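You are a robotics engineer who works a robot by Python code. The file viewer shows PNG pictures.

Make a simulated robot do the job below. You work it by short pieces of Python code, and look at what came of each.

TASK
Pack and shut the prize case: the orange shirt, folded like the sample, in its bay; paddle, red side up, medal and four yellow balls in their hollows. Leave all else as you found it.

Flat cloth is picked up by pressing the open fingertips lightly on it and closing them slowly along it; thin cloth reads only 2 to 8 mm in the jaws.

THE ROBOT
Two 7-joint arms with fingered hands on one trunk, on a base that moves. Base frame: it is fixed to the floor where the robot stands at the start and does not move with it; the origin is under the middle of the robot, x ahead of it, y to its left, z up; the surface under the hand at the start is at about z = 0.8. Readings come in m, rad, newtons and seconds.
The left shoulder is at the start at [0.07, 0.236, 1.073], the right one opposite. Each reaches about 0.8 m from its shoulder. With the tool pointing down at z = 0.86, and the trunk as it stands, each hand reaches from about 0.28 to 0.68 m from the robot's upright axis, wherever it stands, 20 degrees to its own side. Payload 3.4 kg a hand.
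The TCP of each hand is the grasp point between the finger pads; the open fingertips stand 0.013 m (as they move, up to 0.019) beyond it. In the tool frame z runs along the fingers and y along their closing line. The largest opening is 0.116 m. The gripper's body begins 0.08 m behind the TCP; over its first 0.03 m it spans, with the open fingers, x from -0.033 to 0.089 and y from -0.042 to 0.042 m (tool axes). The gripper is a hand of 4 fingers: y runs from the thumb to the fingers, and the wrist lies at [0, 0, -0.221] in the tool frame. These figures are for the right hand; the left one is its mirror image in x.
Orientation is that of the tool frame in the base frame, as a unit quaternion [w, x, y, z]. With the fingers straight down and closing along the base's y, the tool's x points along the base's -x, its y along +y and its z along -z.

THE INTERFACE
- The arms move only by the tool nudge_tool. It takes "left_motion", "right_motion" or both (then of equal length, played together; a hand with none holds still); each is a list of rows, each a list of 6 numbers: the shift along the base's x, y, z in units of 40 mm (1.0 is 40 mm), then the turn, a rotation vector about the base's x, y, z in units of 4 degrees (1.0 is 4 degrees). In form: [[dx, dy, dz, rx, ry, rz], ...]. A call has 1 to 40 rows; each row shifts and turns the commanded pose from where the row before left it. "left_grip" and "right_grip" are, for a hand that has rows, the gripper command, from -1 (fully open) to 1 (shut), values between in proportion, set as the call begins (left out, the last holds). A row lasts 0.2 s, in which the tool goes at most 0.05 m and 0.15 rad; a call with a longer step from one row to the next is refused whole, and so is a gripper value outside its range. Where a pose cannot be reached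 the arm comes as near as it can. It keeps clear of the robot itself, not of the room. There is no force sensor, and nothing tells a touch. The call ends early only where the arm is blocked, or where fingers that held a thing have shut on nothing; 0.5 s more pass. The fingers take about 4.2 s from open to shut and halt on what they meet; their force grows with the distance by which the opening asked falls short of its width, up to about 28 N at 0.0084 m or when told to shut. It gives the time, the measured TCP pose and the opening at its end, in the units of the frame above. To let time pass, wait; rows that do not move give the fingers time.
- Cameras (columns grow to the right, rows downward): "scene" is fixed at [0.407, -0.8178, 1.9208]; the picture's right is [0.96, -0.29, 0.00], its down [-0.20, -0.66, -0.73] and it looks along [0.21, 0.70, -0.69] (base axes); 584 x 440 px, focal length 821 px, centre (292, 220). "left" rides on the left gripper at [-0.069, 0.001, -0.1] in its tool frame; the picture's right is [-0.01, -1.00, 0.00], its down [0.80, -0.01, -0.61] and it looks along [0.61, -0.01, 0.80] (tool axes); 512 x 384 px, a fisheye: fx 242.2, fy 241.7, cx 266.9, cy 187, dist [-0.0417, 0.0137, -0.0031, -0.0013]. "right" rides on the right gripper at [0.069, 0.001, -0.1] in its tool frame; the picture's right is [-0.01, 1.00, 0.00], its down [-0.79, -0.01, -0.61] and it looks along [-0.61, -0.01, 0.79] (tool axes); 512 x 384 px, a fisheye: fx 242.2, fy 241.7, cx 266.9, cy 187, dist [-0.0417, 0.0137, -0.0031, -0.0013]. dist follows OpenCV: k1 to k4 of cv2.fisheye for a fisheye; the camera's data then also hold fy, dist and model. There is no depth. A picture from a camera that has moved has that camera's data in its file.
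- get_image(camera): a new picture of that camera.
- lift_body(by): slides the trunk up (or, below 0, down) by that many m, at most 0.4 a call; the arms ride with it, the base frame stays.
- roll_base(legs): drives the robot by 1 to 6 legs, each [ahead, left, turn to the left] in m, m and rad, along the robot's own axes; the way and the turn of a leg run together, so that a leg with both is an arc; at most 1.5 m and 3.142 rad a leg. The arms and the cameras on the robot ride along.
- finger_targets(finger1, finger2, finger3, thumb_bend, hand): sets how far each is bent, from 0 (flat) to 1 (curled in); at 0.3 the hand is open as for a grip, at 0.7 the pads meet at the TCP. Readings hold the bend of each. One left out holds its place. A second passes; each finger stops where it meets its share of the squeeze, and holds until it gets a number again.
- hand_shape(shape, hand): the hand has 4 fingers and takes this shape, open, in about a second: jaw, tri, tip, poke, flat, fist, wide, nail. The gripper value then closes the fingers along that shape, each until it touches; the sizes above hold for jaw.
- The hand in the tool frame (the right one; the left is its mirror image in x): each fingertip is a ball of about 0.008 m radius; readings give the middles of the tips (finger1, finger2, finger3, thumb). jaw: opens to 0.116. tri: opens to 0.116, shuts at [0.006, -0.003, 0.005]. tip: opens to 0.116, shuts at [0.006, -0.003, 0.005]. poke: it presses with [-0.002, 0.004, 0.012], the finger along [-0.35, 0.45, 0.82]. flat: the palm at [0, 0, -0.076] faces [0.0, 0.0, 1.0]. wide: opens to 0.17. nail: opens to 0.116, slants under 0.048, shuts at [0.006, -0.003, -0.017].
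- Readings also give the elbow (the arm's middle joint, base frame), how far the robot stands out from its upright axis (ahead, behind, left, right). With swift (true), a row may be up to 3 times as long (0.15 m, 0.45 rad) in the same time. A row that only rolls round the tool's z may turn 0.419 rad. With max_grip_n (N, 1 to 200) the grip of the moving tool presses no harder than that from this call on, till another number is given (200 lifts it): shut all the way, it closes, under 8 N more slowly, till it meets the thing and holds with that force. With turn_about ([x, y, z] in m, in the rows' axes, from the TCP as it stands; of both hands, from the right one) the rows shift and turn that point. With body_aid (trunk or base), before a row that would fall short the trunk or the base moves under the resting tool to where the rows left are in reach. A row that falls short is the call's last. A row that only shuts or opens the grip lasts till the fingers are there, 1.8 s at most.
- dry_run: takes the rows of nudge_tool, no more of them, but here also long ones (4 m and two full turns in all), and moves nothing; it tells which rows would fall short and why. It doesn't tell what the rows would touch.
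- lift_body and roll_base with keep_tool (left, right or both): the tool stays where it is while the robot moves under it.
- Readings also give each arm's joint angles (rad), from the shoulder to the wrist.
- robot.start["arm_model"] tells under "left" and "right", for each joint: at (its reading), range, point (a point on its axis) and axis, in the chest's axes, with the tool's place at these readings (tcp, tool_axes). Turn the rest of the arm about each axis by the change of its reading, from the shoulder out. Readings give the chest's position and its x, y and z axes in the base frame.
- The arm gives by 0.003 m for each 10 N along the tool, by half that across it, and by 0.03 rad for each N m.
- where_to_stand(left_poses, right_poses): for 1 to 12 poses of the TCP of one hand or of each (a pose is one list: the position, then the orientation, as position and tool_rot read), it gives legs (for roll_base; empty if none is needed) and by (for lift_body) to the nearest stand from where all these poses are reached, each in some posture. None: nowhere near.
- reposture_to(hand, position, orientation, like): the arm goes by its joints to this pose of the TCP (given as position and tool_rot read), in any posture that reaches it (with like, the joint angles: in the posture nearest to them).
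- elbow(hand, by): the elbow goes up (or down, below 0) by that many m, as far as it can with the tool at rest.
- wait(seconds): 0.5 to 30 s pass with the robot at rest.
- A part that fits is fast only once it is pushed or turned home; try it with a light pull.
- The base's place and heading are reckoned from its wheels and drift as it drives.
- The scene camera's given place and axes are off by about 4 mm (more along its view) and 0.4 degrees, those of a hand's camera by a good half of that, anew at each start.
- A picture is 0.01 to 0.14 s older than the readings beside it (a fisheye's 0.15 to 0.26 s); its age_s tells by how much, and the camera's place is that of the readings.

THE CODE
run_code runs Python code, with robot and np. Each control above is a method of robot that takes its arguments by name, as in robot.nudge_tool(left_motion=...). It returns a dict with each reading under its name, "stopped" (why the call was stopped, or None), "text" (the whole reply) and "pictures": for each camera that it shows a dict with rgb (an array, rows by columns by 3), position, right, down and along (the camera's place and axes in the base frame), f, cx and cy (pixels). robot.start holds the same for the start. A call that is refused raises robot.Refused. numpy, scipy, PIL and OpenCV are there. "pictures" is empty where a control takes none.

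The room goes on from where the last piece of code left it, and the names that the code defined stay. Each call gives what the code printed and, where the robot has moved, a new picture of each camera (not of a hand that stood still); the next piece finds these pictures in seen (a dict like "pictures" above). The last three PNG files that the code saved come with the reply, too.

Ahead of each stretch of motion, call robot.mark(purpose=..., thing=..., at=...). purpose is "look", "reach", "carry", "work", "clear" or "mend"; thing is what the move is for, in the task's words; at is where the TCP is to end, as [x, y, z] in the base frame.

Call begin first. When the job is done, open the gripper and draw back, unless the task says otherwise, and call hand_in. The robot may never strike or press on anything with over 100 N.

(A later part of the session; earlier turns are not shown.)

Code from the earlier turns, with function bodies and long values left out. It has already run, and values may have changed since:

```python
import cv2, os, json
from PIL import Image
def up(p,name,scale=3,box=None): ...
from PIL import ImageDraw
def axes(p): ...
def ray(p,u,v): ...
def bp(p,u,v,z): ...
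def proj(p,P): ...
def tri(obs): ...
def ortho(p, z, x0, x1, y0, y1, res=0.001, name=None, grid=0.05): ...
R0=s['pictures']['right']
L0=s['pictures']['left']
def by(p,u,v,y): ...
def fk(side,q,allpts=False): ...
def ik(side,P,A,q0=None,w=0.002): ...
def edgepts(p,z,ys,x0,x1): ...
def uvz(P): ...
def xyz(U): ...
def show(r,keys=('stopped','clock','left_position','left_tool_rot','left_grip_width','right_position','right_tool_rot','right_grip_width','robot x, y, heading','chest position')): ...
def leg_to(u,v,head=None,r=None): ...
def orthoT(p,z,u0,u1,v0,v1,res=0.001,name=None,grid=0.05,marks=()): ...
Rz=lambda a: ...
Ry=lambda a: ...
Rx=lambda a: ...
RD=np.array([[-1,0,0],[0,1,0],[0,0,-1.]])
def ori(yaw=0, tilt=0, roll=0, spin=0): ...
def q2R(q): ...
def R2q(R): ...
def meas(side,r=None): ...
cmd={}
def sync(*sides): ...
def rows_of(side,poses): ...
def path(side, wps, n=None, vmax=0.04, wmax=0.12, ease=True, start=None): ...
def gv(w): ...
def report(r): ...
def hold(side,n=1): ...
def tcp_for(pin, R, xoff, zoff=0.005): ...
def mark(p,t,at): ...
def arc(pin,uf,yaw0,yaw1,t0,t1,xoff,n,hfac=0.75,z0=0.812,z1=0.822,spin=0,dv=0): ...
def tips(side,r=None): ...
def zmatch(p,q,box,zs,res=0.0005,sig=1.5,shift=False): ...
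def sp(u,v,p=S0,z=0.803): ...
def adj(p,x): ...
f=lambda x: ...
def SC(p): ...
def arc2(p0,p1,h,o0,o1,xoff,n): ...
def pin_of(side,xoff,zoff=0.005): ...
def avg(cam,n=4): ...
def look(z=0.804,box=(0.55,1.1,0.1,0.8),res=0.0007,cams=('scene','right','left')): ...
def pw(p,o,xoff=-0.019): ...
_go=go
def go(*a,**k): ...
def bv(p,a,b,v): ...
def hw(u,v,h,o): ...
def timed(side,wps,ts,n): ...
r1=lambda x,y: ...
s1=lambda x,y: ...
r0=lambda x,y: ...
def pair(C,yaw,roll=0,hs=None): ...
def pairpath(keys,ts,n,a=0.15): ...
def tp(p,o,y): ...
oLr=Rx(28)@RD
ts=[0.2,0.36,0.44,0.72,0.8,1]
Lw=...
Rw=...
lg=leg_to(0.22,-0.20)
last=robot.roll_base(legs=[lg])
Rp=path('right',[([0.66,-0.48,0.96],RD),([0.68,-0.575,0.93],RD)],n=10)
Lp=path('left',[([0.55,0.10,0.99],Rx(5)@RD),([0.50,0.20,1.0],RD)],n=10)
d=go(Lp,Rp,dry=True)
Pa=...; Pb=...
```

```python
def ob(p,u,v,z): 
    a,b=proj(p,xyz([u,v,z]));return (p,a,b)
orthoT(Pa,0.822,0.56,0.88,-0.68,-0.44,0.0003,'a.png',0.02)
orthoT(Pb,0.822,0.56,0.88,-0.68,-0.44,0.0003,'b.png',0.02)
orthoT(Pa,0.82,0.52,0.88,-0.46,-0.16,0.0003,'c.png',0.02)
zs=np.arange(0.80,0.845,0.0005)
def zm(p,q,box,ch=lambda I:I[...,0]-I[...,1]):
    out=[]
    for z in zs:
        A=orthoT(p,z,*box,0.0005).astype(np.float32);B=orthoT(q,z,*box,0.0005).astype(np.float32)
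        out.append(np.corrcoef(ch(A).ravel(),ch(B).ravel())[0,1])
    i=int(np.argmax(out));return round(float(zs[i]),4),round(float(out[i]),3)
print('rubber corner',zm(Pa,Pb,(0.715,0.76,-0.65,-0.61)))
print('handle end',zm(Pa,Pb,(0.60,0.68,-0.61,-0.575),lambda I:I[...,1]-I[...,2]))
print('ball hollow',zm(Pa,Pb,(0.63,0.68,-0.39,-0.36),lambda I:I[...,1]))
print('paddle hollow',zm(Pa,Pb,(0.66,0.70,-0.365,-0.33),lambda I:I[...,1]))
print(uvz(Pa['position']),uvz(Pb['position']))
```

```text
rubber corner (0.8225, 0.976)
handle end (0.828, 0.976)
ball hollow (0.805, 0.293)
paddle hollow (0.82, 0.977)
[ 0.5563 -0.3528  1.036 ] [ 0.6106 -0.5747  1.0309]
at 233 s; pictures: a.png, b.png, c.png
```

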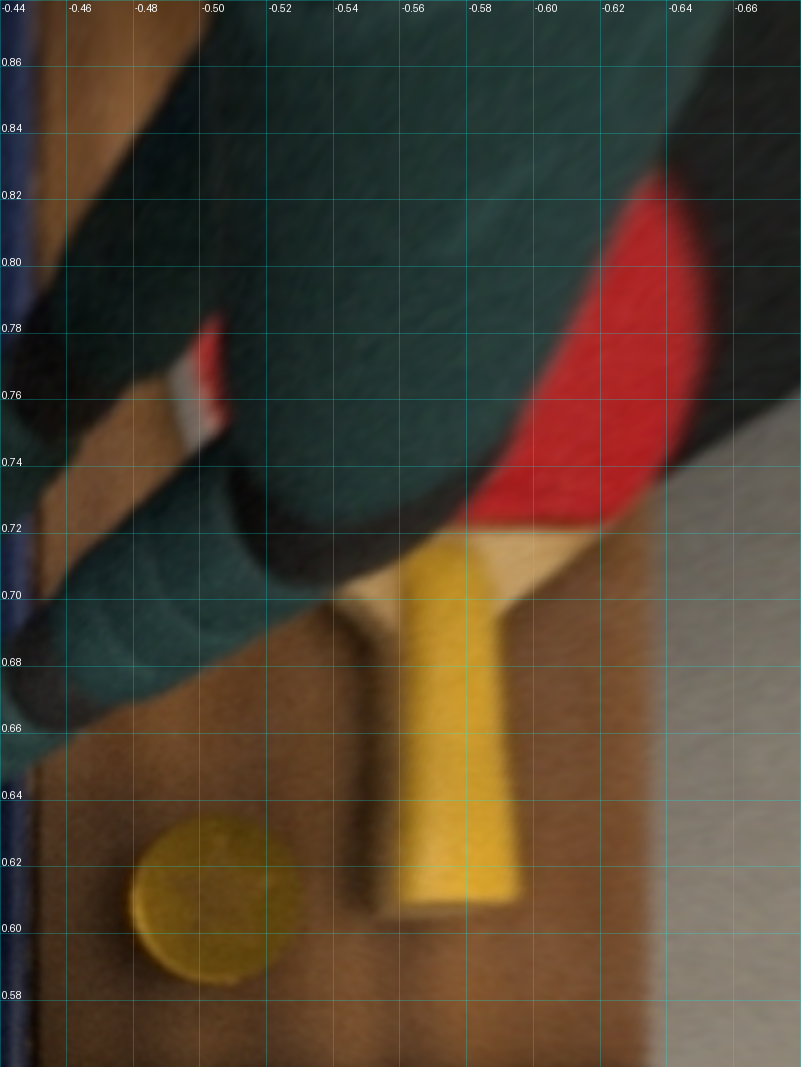

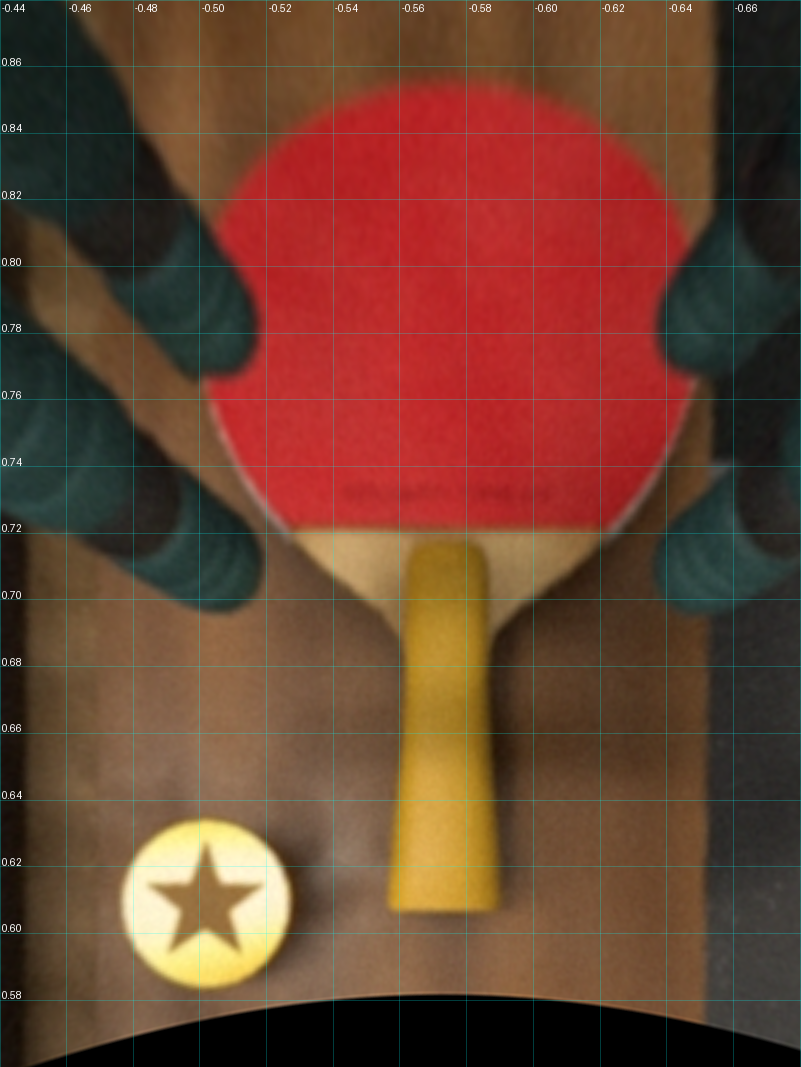

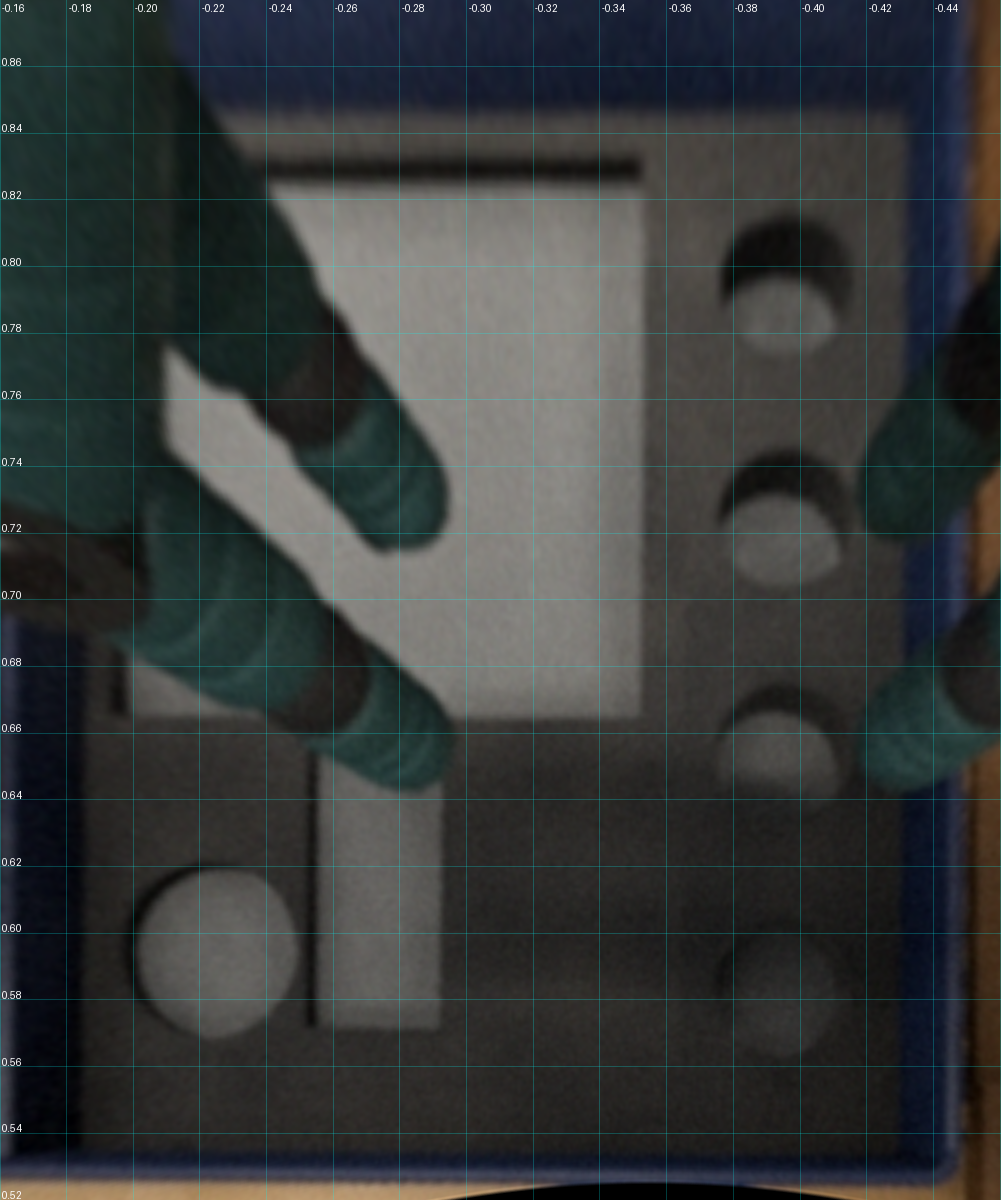

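```python
oG=ori(-0.5)
Rp=path('right',[([0.664,-0.5735,0.87],oG),([0.663,-0.5735,0.8245],oG)],n=8)
r=go(None,Rp,rw=0.046);print(tips('right'))
Pc=robot.get_image(camera='right')['pictures']['right']
up(Pc,'a.png',2.5)
orthoT(Pc,0.822,0.56,0.88,-0.68,-0.44,0.0003,'b.png',0.02,marks=tips('right'))
print('tip',zm(Pb,Pc,(0.835,0.875,-0.595,-0.555)),'rubber edge',zm(Pb,Pc,(0.712,0.735,-0.595,-0.553)),'medal',zm(Pb,Pc,(0.595,0.64,-0.53,-0.475),lambda I:I[...,1]))
```

```text
t=235.6 stopped=None
 left uvz [0.4994 0.1997 1.0005] err(mm) [-0.6 -0.3  0.5] rot err 0.0 w 0.0601
 right uvz [ 0.6625 -0.5731  0.8249] err(mm) [-0.5  0.4  0.4] rot err 0.2 w 0.0451
[[ 0.6433 -0.542   0.8196]
 [ 0.6818 -0.5423  0.8196]
 [ 0.6814 -0.6041  0.8199]
 [ 0.6434 -0.6042  0.8199]]
tip (0.817, 0.612) rubber edge (0.8215, 0.997) medal (0.8255, 0.869)
at 236 s; pictures: scene, right, a.png, b.png
```

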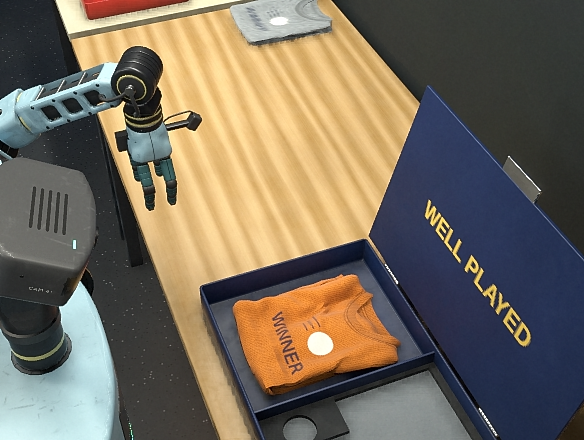

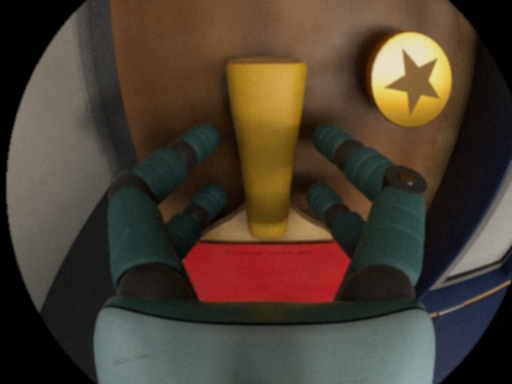

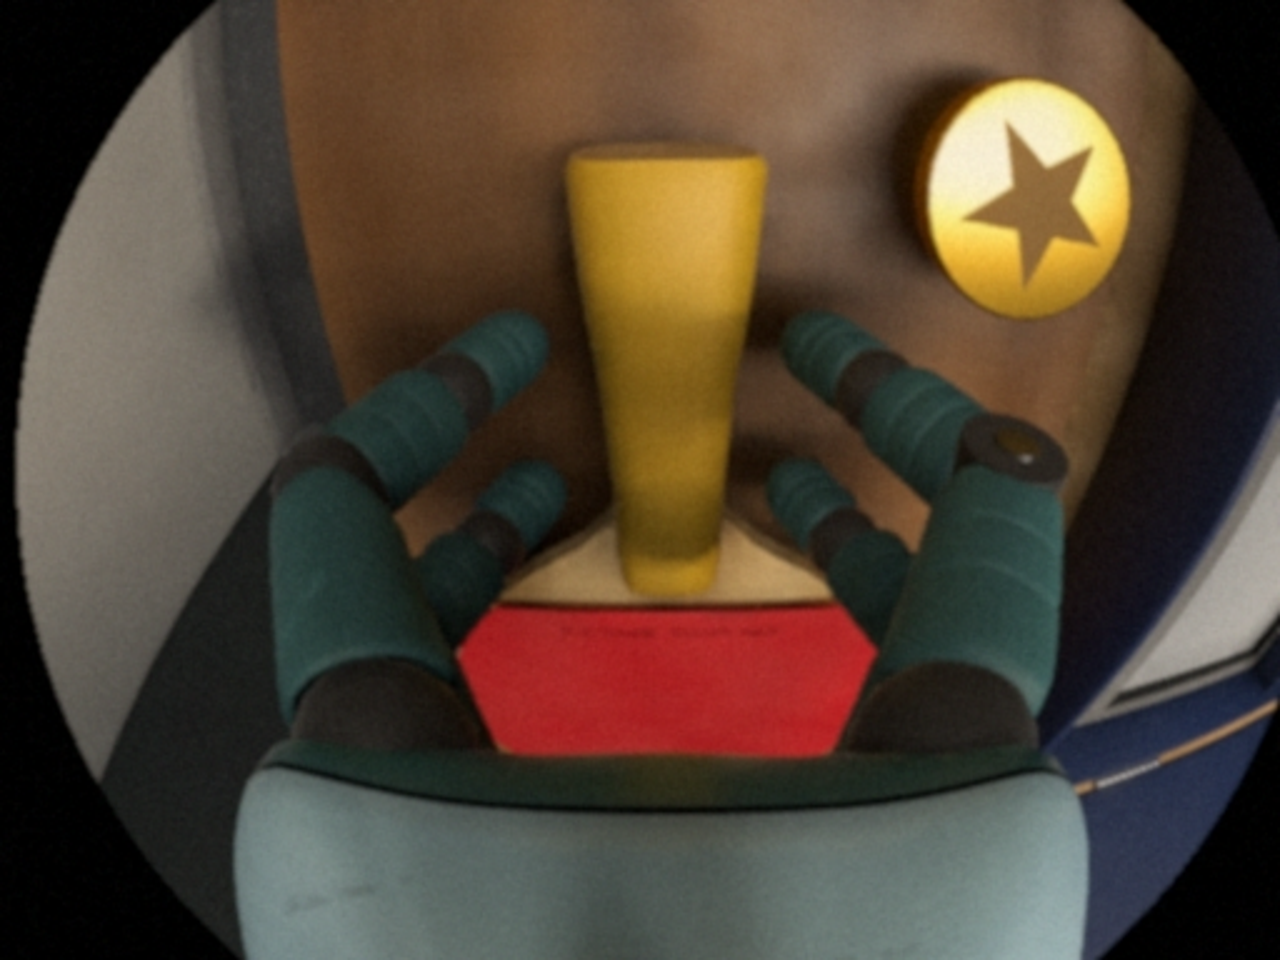

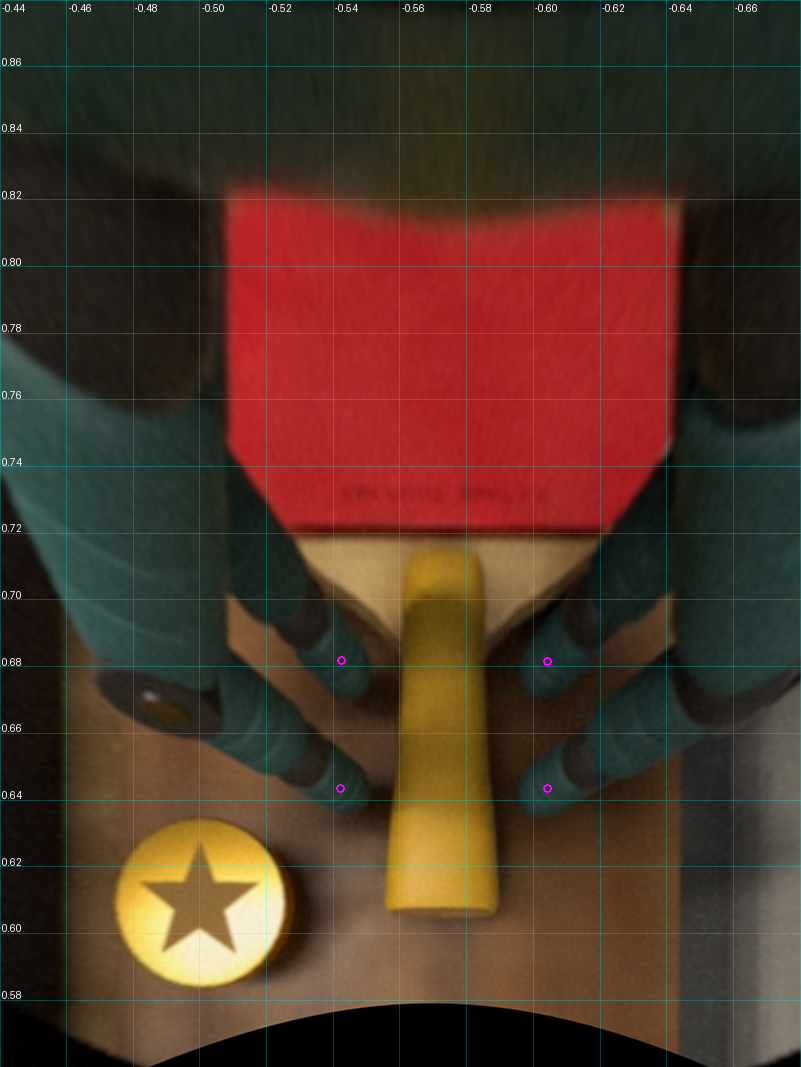

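```python
r=go(None,hold('right',5),rw=0);print(r['right_fingertips'])
Pd=robot.get_image(camera='right')['pictures']['right']
if r['right_grip_width']>0.015:
    mark('carry','paddle, to its hollow',[0.632,-0.272,0.835])
    Rp=path('right',[([0.658,-0.572,0.85],oG),([0.636,-0.55,0.90],oG),([0.628,-0.45,0.912],RD),([0.630,-0.31,0.905],RD),([0.632,-0.273,0.875],RD),([0.632,-0.272,0.85],RD)],n=24)
    r=go(None,Rp);print(r['right_fingertips'])
    Pe=robot.get_image(camera='right')['pictures']['right']
    up(Pe,'a.png',2.5);up(Pd,'b.png',2.5)
    up(robot.get_image(camera='scene')['pictures']['scene'],'c.png',4,(240,260,540,440))
```

```text
t=237.8 stopped=None
 left uvz [0.4994 0.1997 1.0006] err(mm) [-0.6 -0.3  0.6] rot err 0.1 w 0.0601
 right uvz [ 0.6624 -0.573   0.8245] err(mm) [-0.6  0.5  0. ] rot err 0.2 w 0.0224
[[0.0193, 0.0201, 0.0051], [-0.0185, 0.0181, 0.005], [-0.0195, -0.0161, 0.0043], [0.0185, -0.0184, 0.0044]]
t=243.8 stopped=None
 left uvz [0.4994 0.2006 1.0002] err(mm) [-0.6  0.6  0.2] rot err 0.2 w 0.0601
 right uvz [ 0.632  -0.272   0.8498] err(mm) [-0.  -0.  -0.2] rot err 0.2 w 0.0224
[[0.0193, 0.0201, 0.0051], [-0.0185, 0.0181, 0.005], [-0.0194, -0.0165, 0.0038], [0.0185, -0.0184, 0.0044]]
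at 244 s; pictures: scene, right, a.png, b.png, c.png
```

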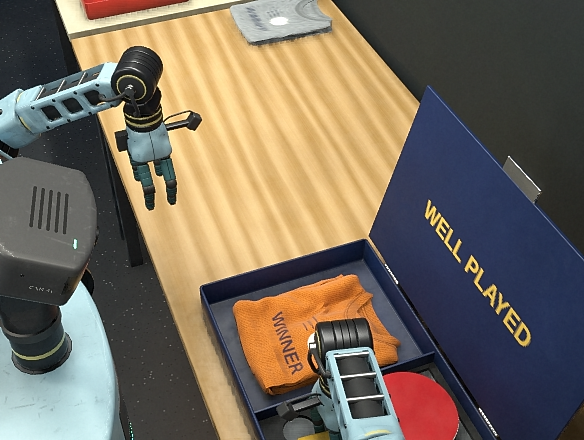

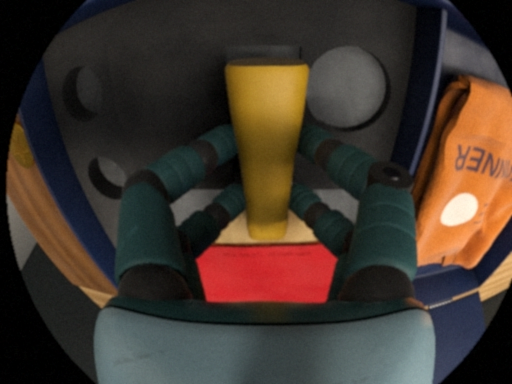

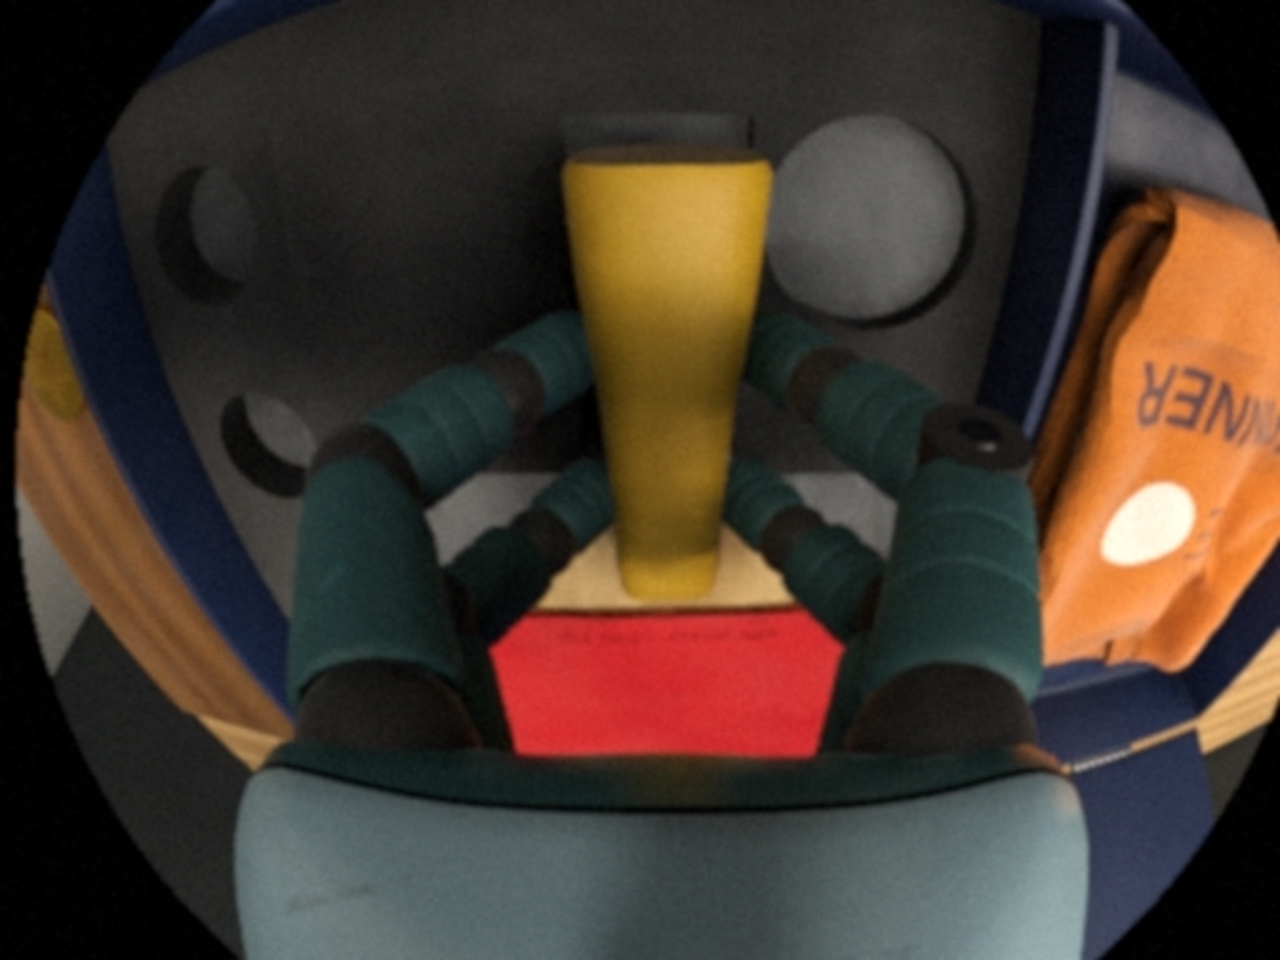

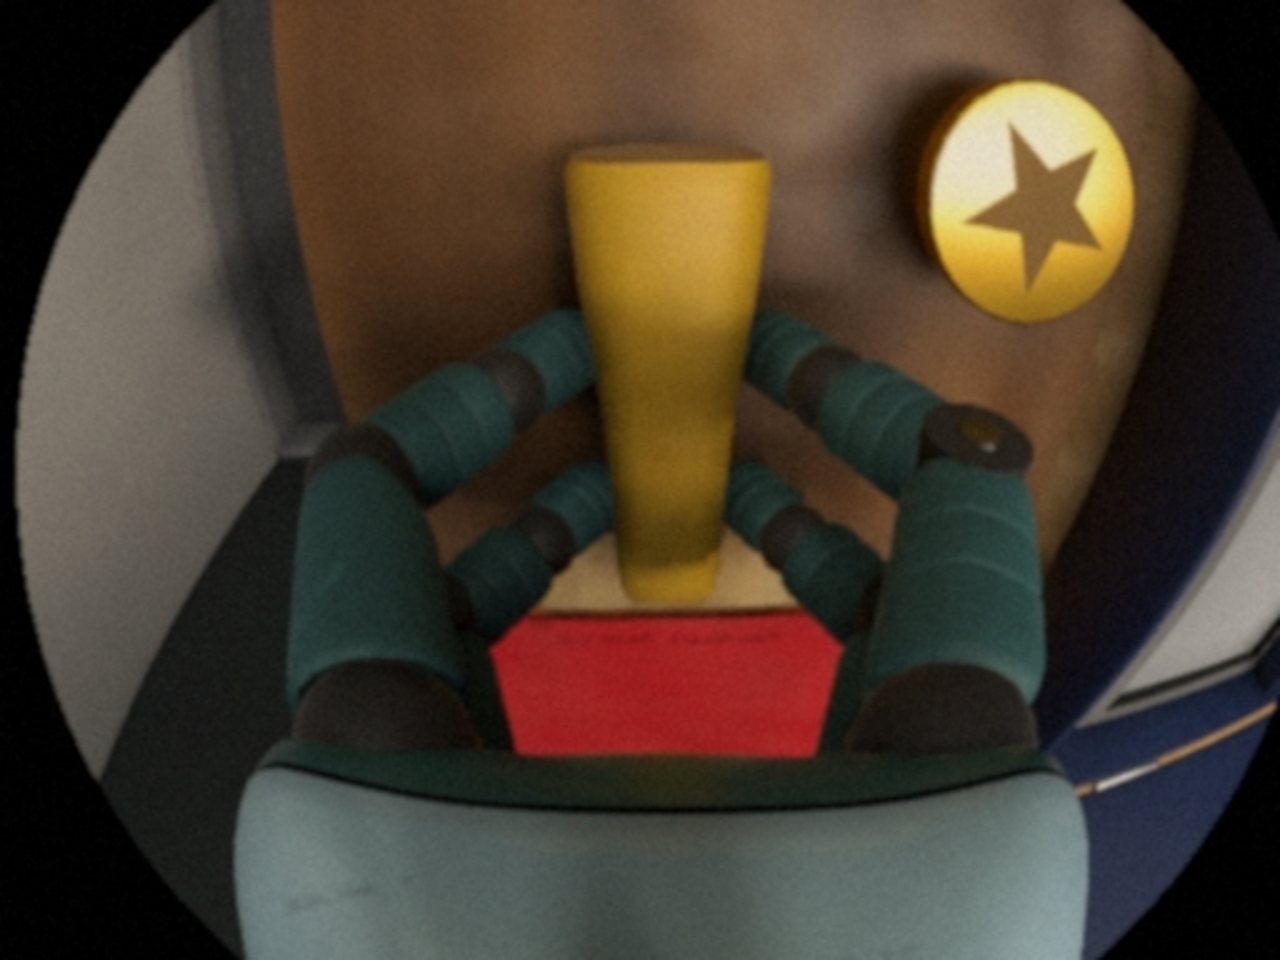

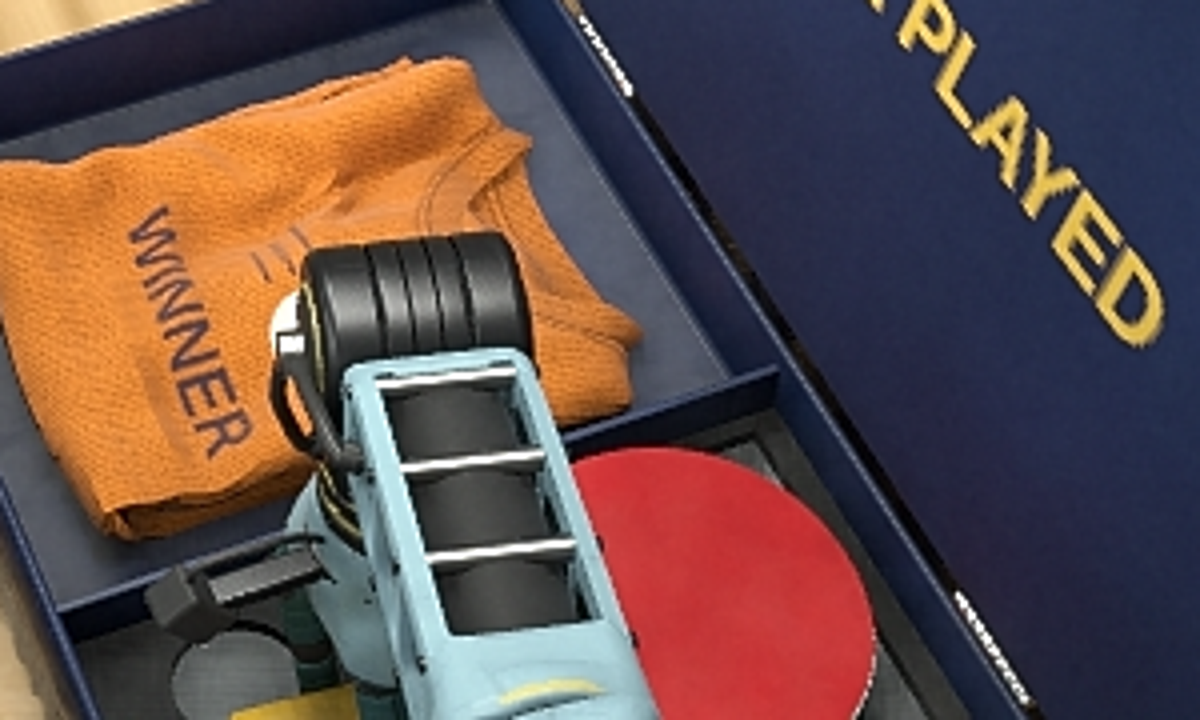

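```python
import inspect
Pf=robot.get_image(camera='right')['pictures']['right']
Sf=robot.get_image(camera='scene')['pictures']['scene']
up(Pf,'a.png',2.2)
up(Sf,'b.png',2)
orthoT(Pf,0.82,0.5,0.9,-0.66,-0.14,0.0005,'c.png')
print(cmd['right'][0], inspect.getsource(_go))
```

```text
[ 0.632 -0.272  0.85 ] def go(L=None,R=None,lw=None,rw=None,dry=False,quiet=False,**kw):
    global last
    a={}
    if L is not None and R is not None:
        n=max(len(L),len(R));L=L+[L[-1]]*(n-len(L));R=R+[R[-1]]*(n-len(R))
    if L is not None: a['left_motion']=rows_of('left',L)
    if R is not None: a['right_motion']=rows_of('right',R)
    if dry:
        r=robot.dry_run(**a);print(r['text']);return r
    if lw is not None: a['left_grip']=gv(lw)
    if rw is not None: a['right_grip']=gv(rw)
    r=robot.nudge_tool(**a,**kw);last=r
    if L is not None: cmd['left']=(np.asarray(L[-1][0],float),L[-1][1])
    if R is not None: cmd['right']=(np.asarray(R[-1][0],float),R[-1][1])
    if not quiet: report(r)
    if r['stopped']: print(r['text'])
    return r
at 244 s; pictures: a.png, b.png, c.png
```

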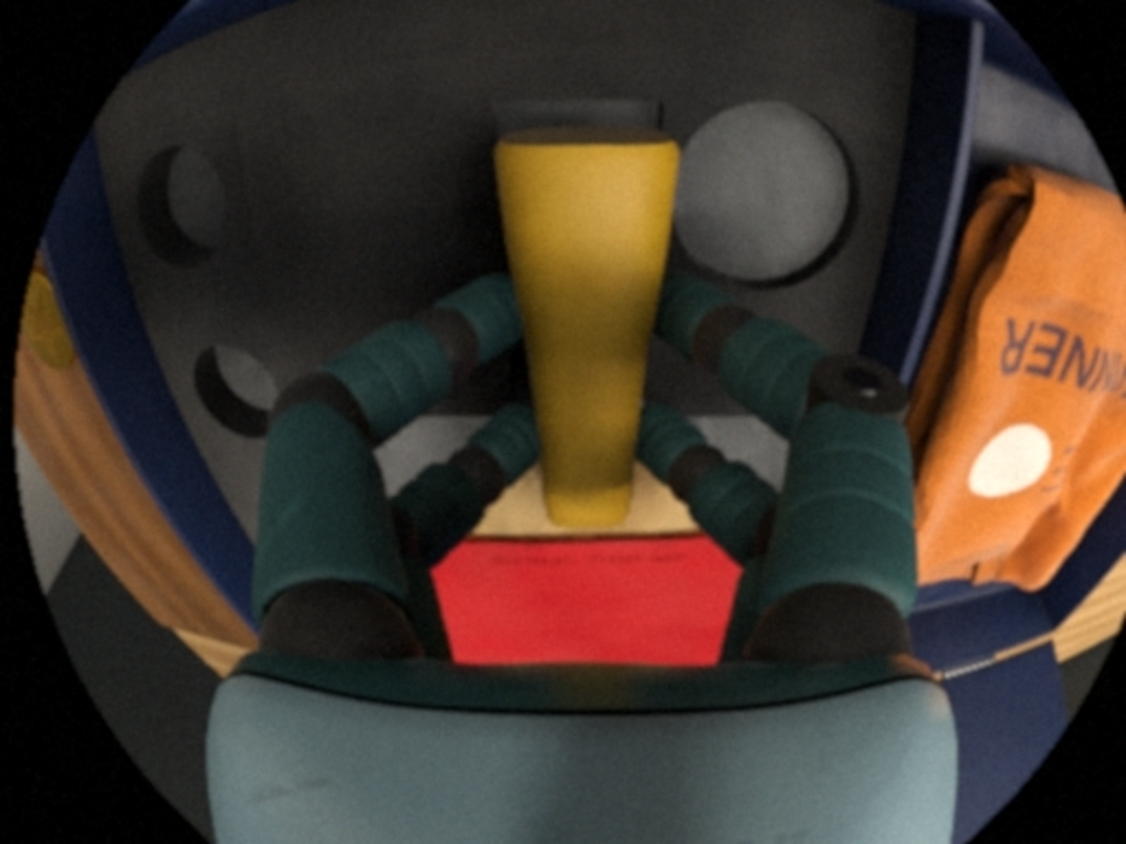

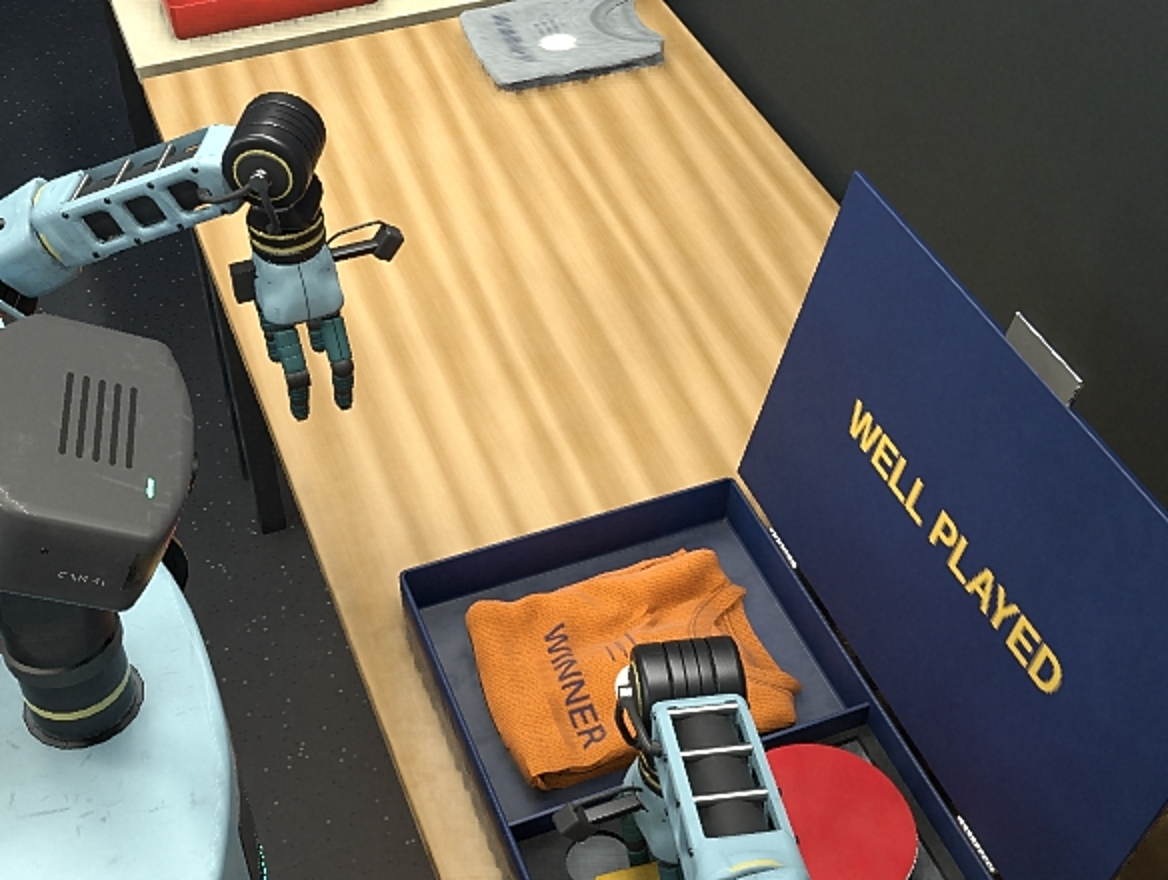

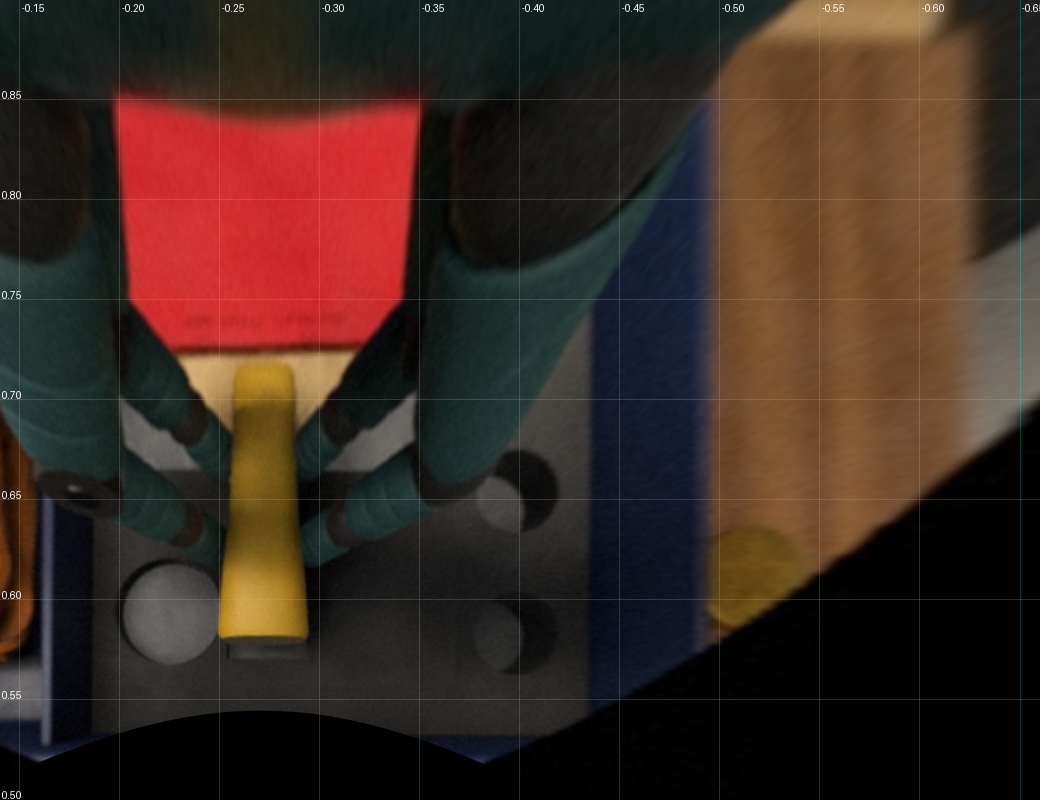

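```python
T=[0.6315,-0.2725,0.8345]
mark('carry','paddle',T)
r=go(R=path('right',[(T,RD)],n=5))
Pg=r['pictures']['right'] if 'right' in r['pictures'] else robot.get_image(camera='right')['pictures']['right']
Pg=robot.get_image(camera='right')['pictures']['right']
up(Pg,'a.png',2.2)
Sg=robot.get_image(camera='scene')['pictures']['scene']
up(Sg,'b.png',4,(300,300,560,440))
print(r['right_fingertips'])
```

```text
t=245.1 stopped=None
 left uvz [0.4989 0.2006 1.0004] err(mm) [-1.1  0.6  0.4] rot err 0.1 w 0.0601
 right uvz [ 0.6308 -0.2723  0.8368] err(mm) [-0.7  0.2  2.3] rot err 0.3 w 0.0227
[[0.0193, 0.0201, 0.0051], [-0.0185, 0.0181, 0.005], [-0.0194, -0.0165, 0.0038], [0.019, -0.019, 0.005]]
at 245 s; pictures: scene, right, a.png, b.png
```

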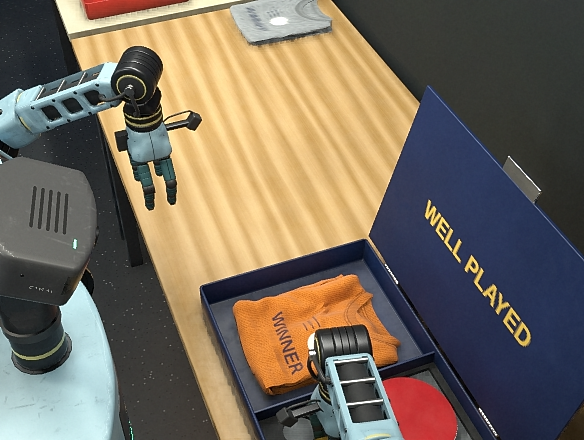

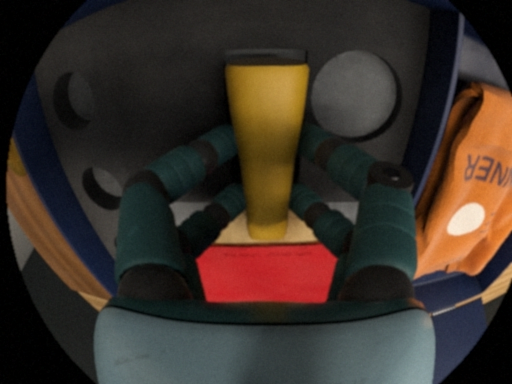

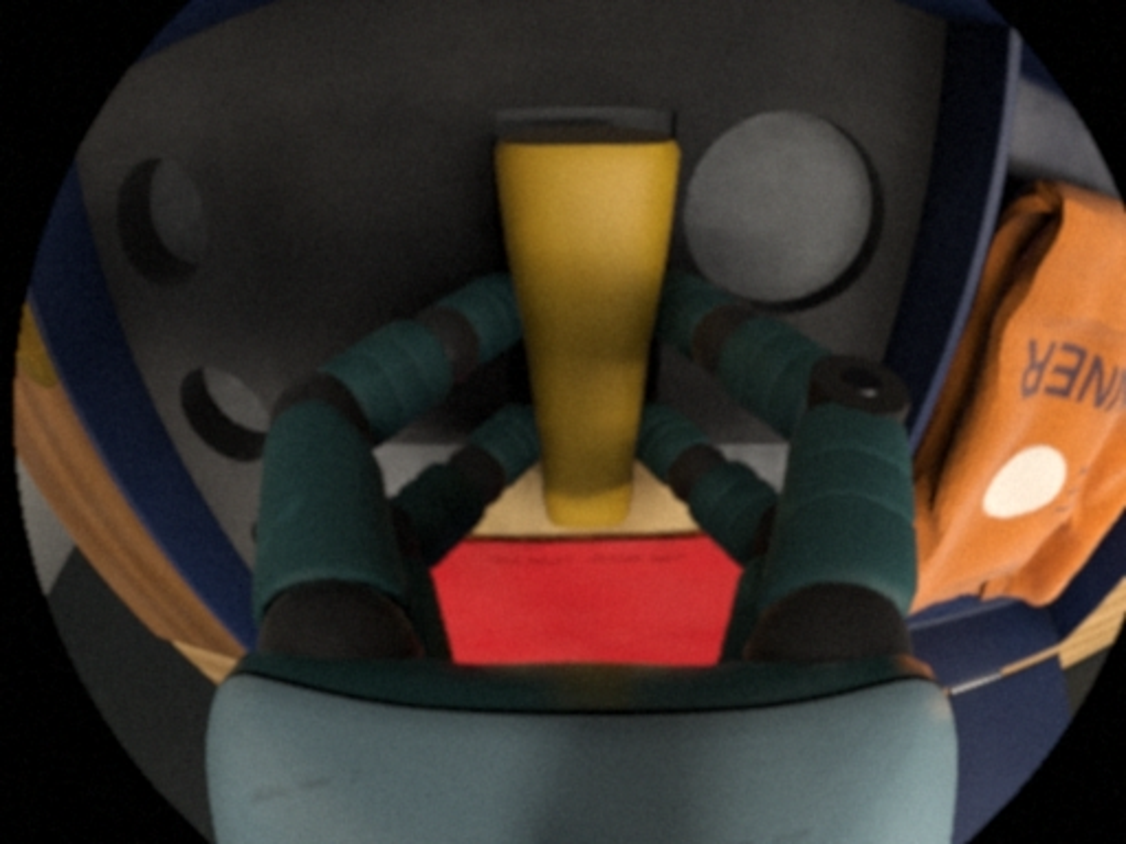

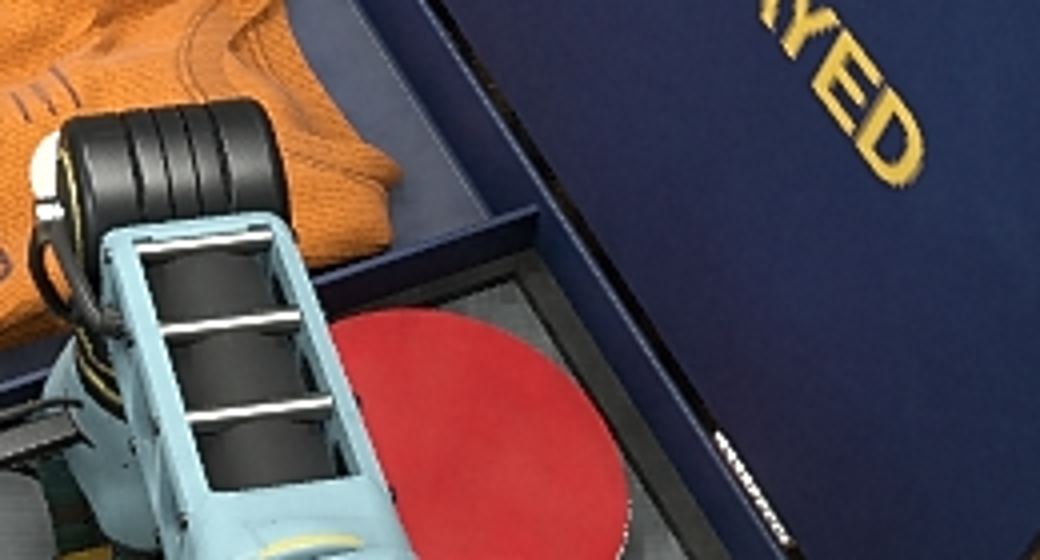

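```python
def toolpose(p,side='right'):
    # tool pose in base frame from camera pose
    if side=='right':
        c=np.array([0.069,0.001,-0.1]);A=np.array([[-0.01,1,0],[-0.79,-0.01,-0.61],[-0.61,-0.01,0.79]]).T
    else:
        c=np.array([-0.069,0.001,-0.1]);A=np.array([[-0.01,-1,0],[0.80,-0.01,-0.61],[0.61,-0.01,0.80]]).T
    U,_,Vt=np.linalg.svd(A);A=U@Vt
    B=np.array([p['right'],p['down'],p['along']]).T
    R=B@A.T
    return np.array(p['position'])-R@c,R
def fprof(p,x=0.019,name='a.png',side='right',res=0.0002):
    P,R=toolpose(p,side)
    ys=np.arange(-0.1,0.1,res);zz=np.arange(-0.09,0.03,res)
    Z,Y=np.meshgrid(zz,ys,indexing='ij')
    W=P+np.stack([np.full_like(Z,x),Y,Z],-1)@R.T
    uv=proj(p,W).astype(np.float32)
    im=cv2.remap(p['rgb'],uv[...,0]-0.5,uv[...,1]-0.5,cv2.INTER_CUBIC)
    im=np.clip(im.astype(float)*1.6,0,255).astype(np.uint8)
    I=Image.fromarray(im);D=ImageDraw.Draw(I,'RGBA')
    for y in np.arange(-0.1,0.1,0.01):
        c=(y+0.1)/res;D.line([(c,0),(c,I.height)],fill=(0,255,255,60));D.text((c+2,2),'%.2f'%y)
    for z in np.arange(-0.09,0.03,0.01):
        c=(z+0.09)/res;D.line([(0,c),(I.width,c)],fill=(0,255,255,60));D.text((2,c+2),'%.2f'%z)
    I.save(name)
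fprof(Pg,name='a.png')
PL=robot.get_image(camera='left')['pictures']['left']
fprof(PL,x=-0.019,name='b.png',side='left')
ims=[Image.fromarray(q['rgb']) for q in (R0,Pa,Pb,Pc,Pd,Pe)]
W=Image.new('RGB',(512*3,384*2))
for i,im in enumerate(ims): W.paste(im,((i%3)*512,(i//3)*384))
W.save('c.png')
for q in (R0,Pa,Pb,Pc,Pd,Pe): print(uvz(toolpose(q)[0]),uvz(q['position']))
```

```text
[ 0.4958 -0.2794  1.1936] [ 0.4276 -0.2728  1.2939]
[ 0.6243 -0.3536  0.9353] [ 0.5563 -0.3528  1.036 ]
[ 0.6791 -0.5753  0.9306] [ 0.6106 -0.5747  1.0309]
[ 0.6619 -0.5732  0.8254] [ 0.5934 -0.5718  0.9257]
[ 0.662  -0.5731  0.8251] [ 0.5936 -0.5719  0.9255]
[ 0.6314 -0.272   0.8504] [ 0.5631 -0.2716  0.9508]
at 245 s; pictures: a.png, b.png, c.png
```

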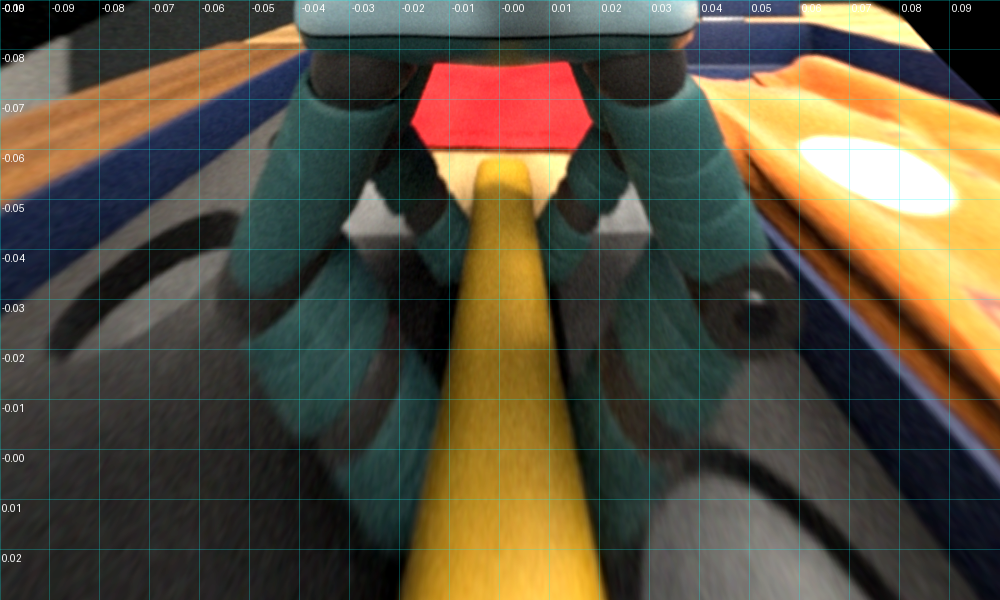

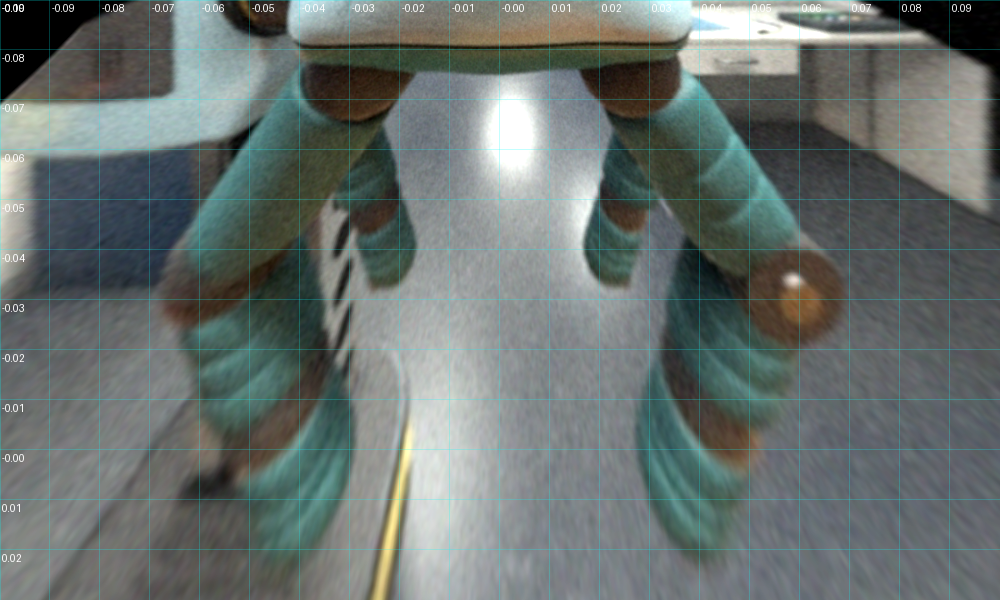

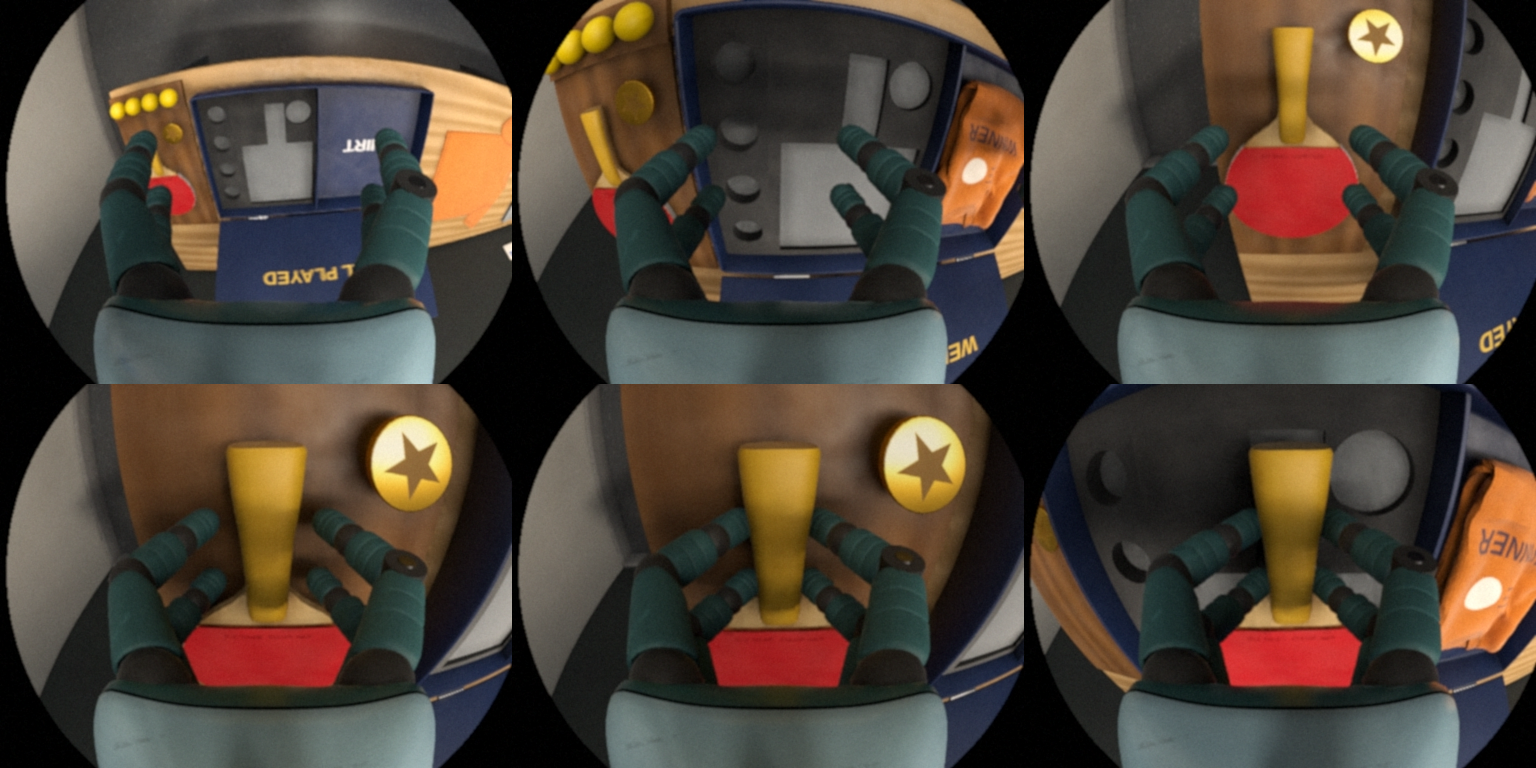

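```python
R90=ori(90)
pp=path('right',[([0.6315,-0.275,0.875],RD),([0.622,-0.38,0.905],ori(40)),([0.609,-0.502,0.895],R90)],n=18,start=(np.array([0.6315,-0.2725,0.8365]),RD))
d=go(R=pp,dry=True)
if 'every row is in reach' in d['text']:
    mark('clear','paddle',[0.6315,-0.275,0.875])
    r=go(R=path('right',[([0.6315,-0.2725,0.8365],RD)],n=4),rw=0.05)
    Ph=robot.get_image(camera='right')['pictures']['right']
    up(Ph,'a.png',2)
```

```text
every row is in reach
right fingertips at the last pose, as now bent (base frame): [[0.631, -0.469, 0.89], [0.629, -0.431, 0.89], [0.664, -0.428, 0.891], [0.669, -0.466, 0.891]]
t=247.8 stopped=None
 left uvz [0.4994 0.2005 1.0002] err(mm) [-0.6  0.5  0.2] rot err 0.2 w 0.0601
 right uvz [ 0.6312 -0.2728  0.8369] err(mm) [-0.3 -0.3  0.4] rot err 0.2 w 0.0517
at 248 s; pictures: scene, right, a.png
```

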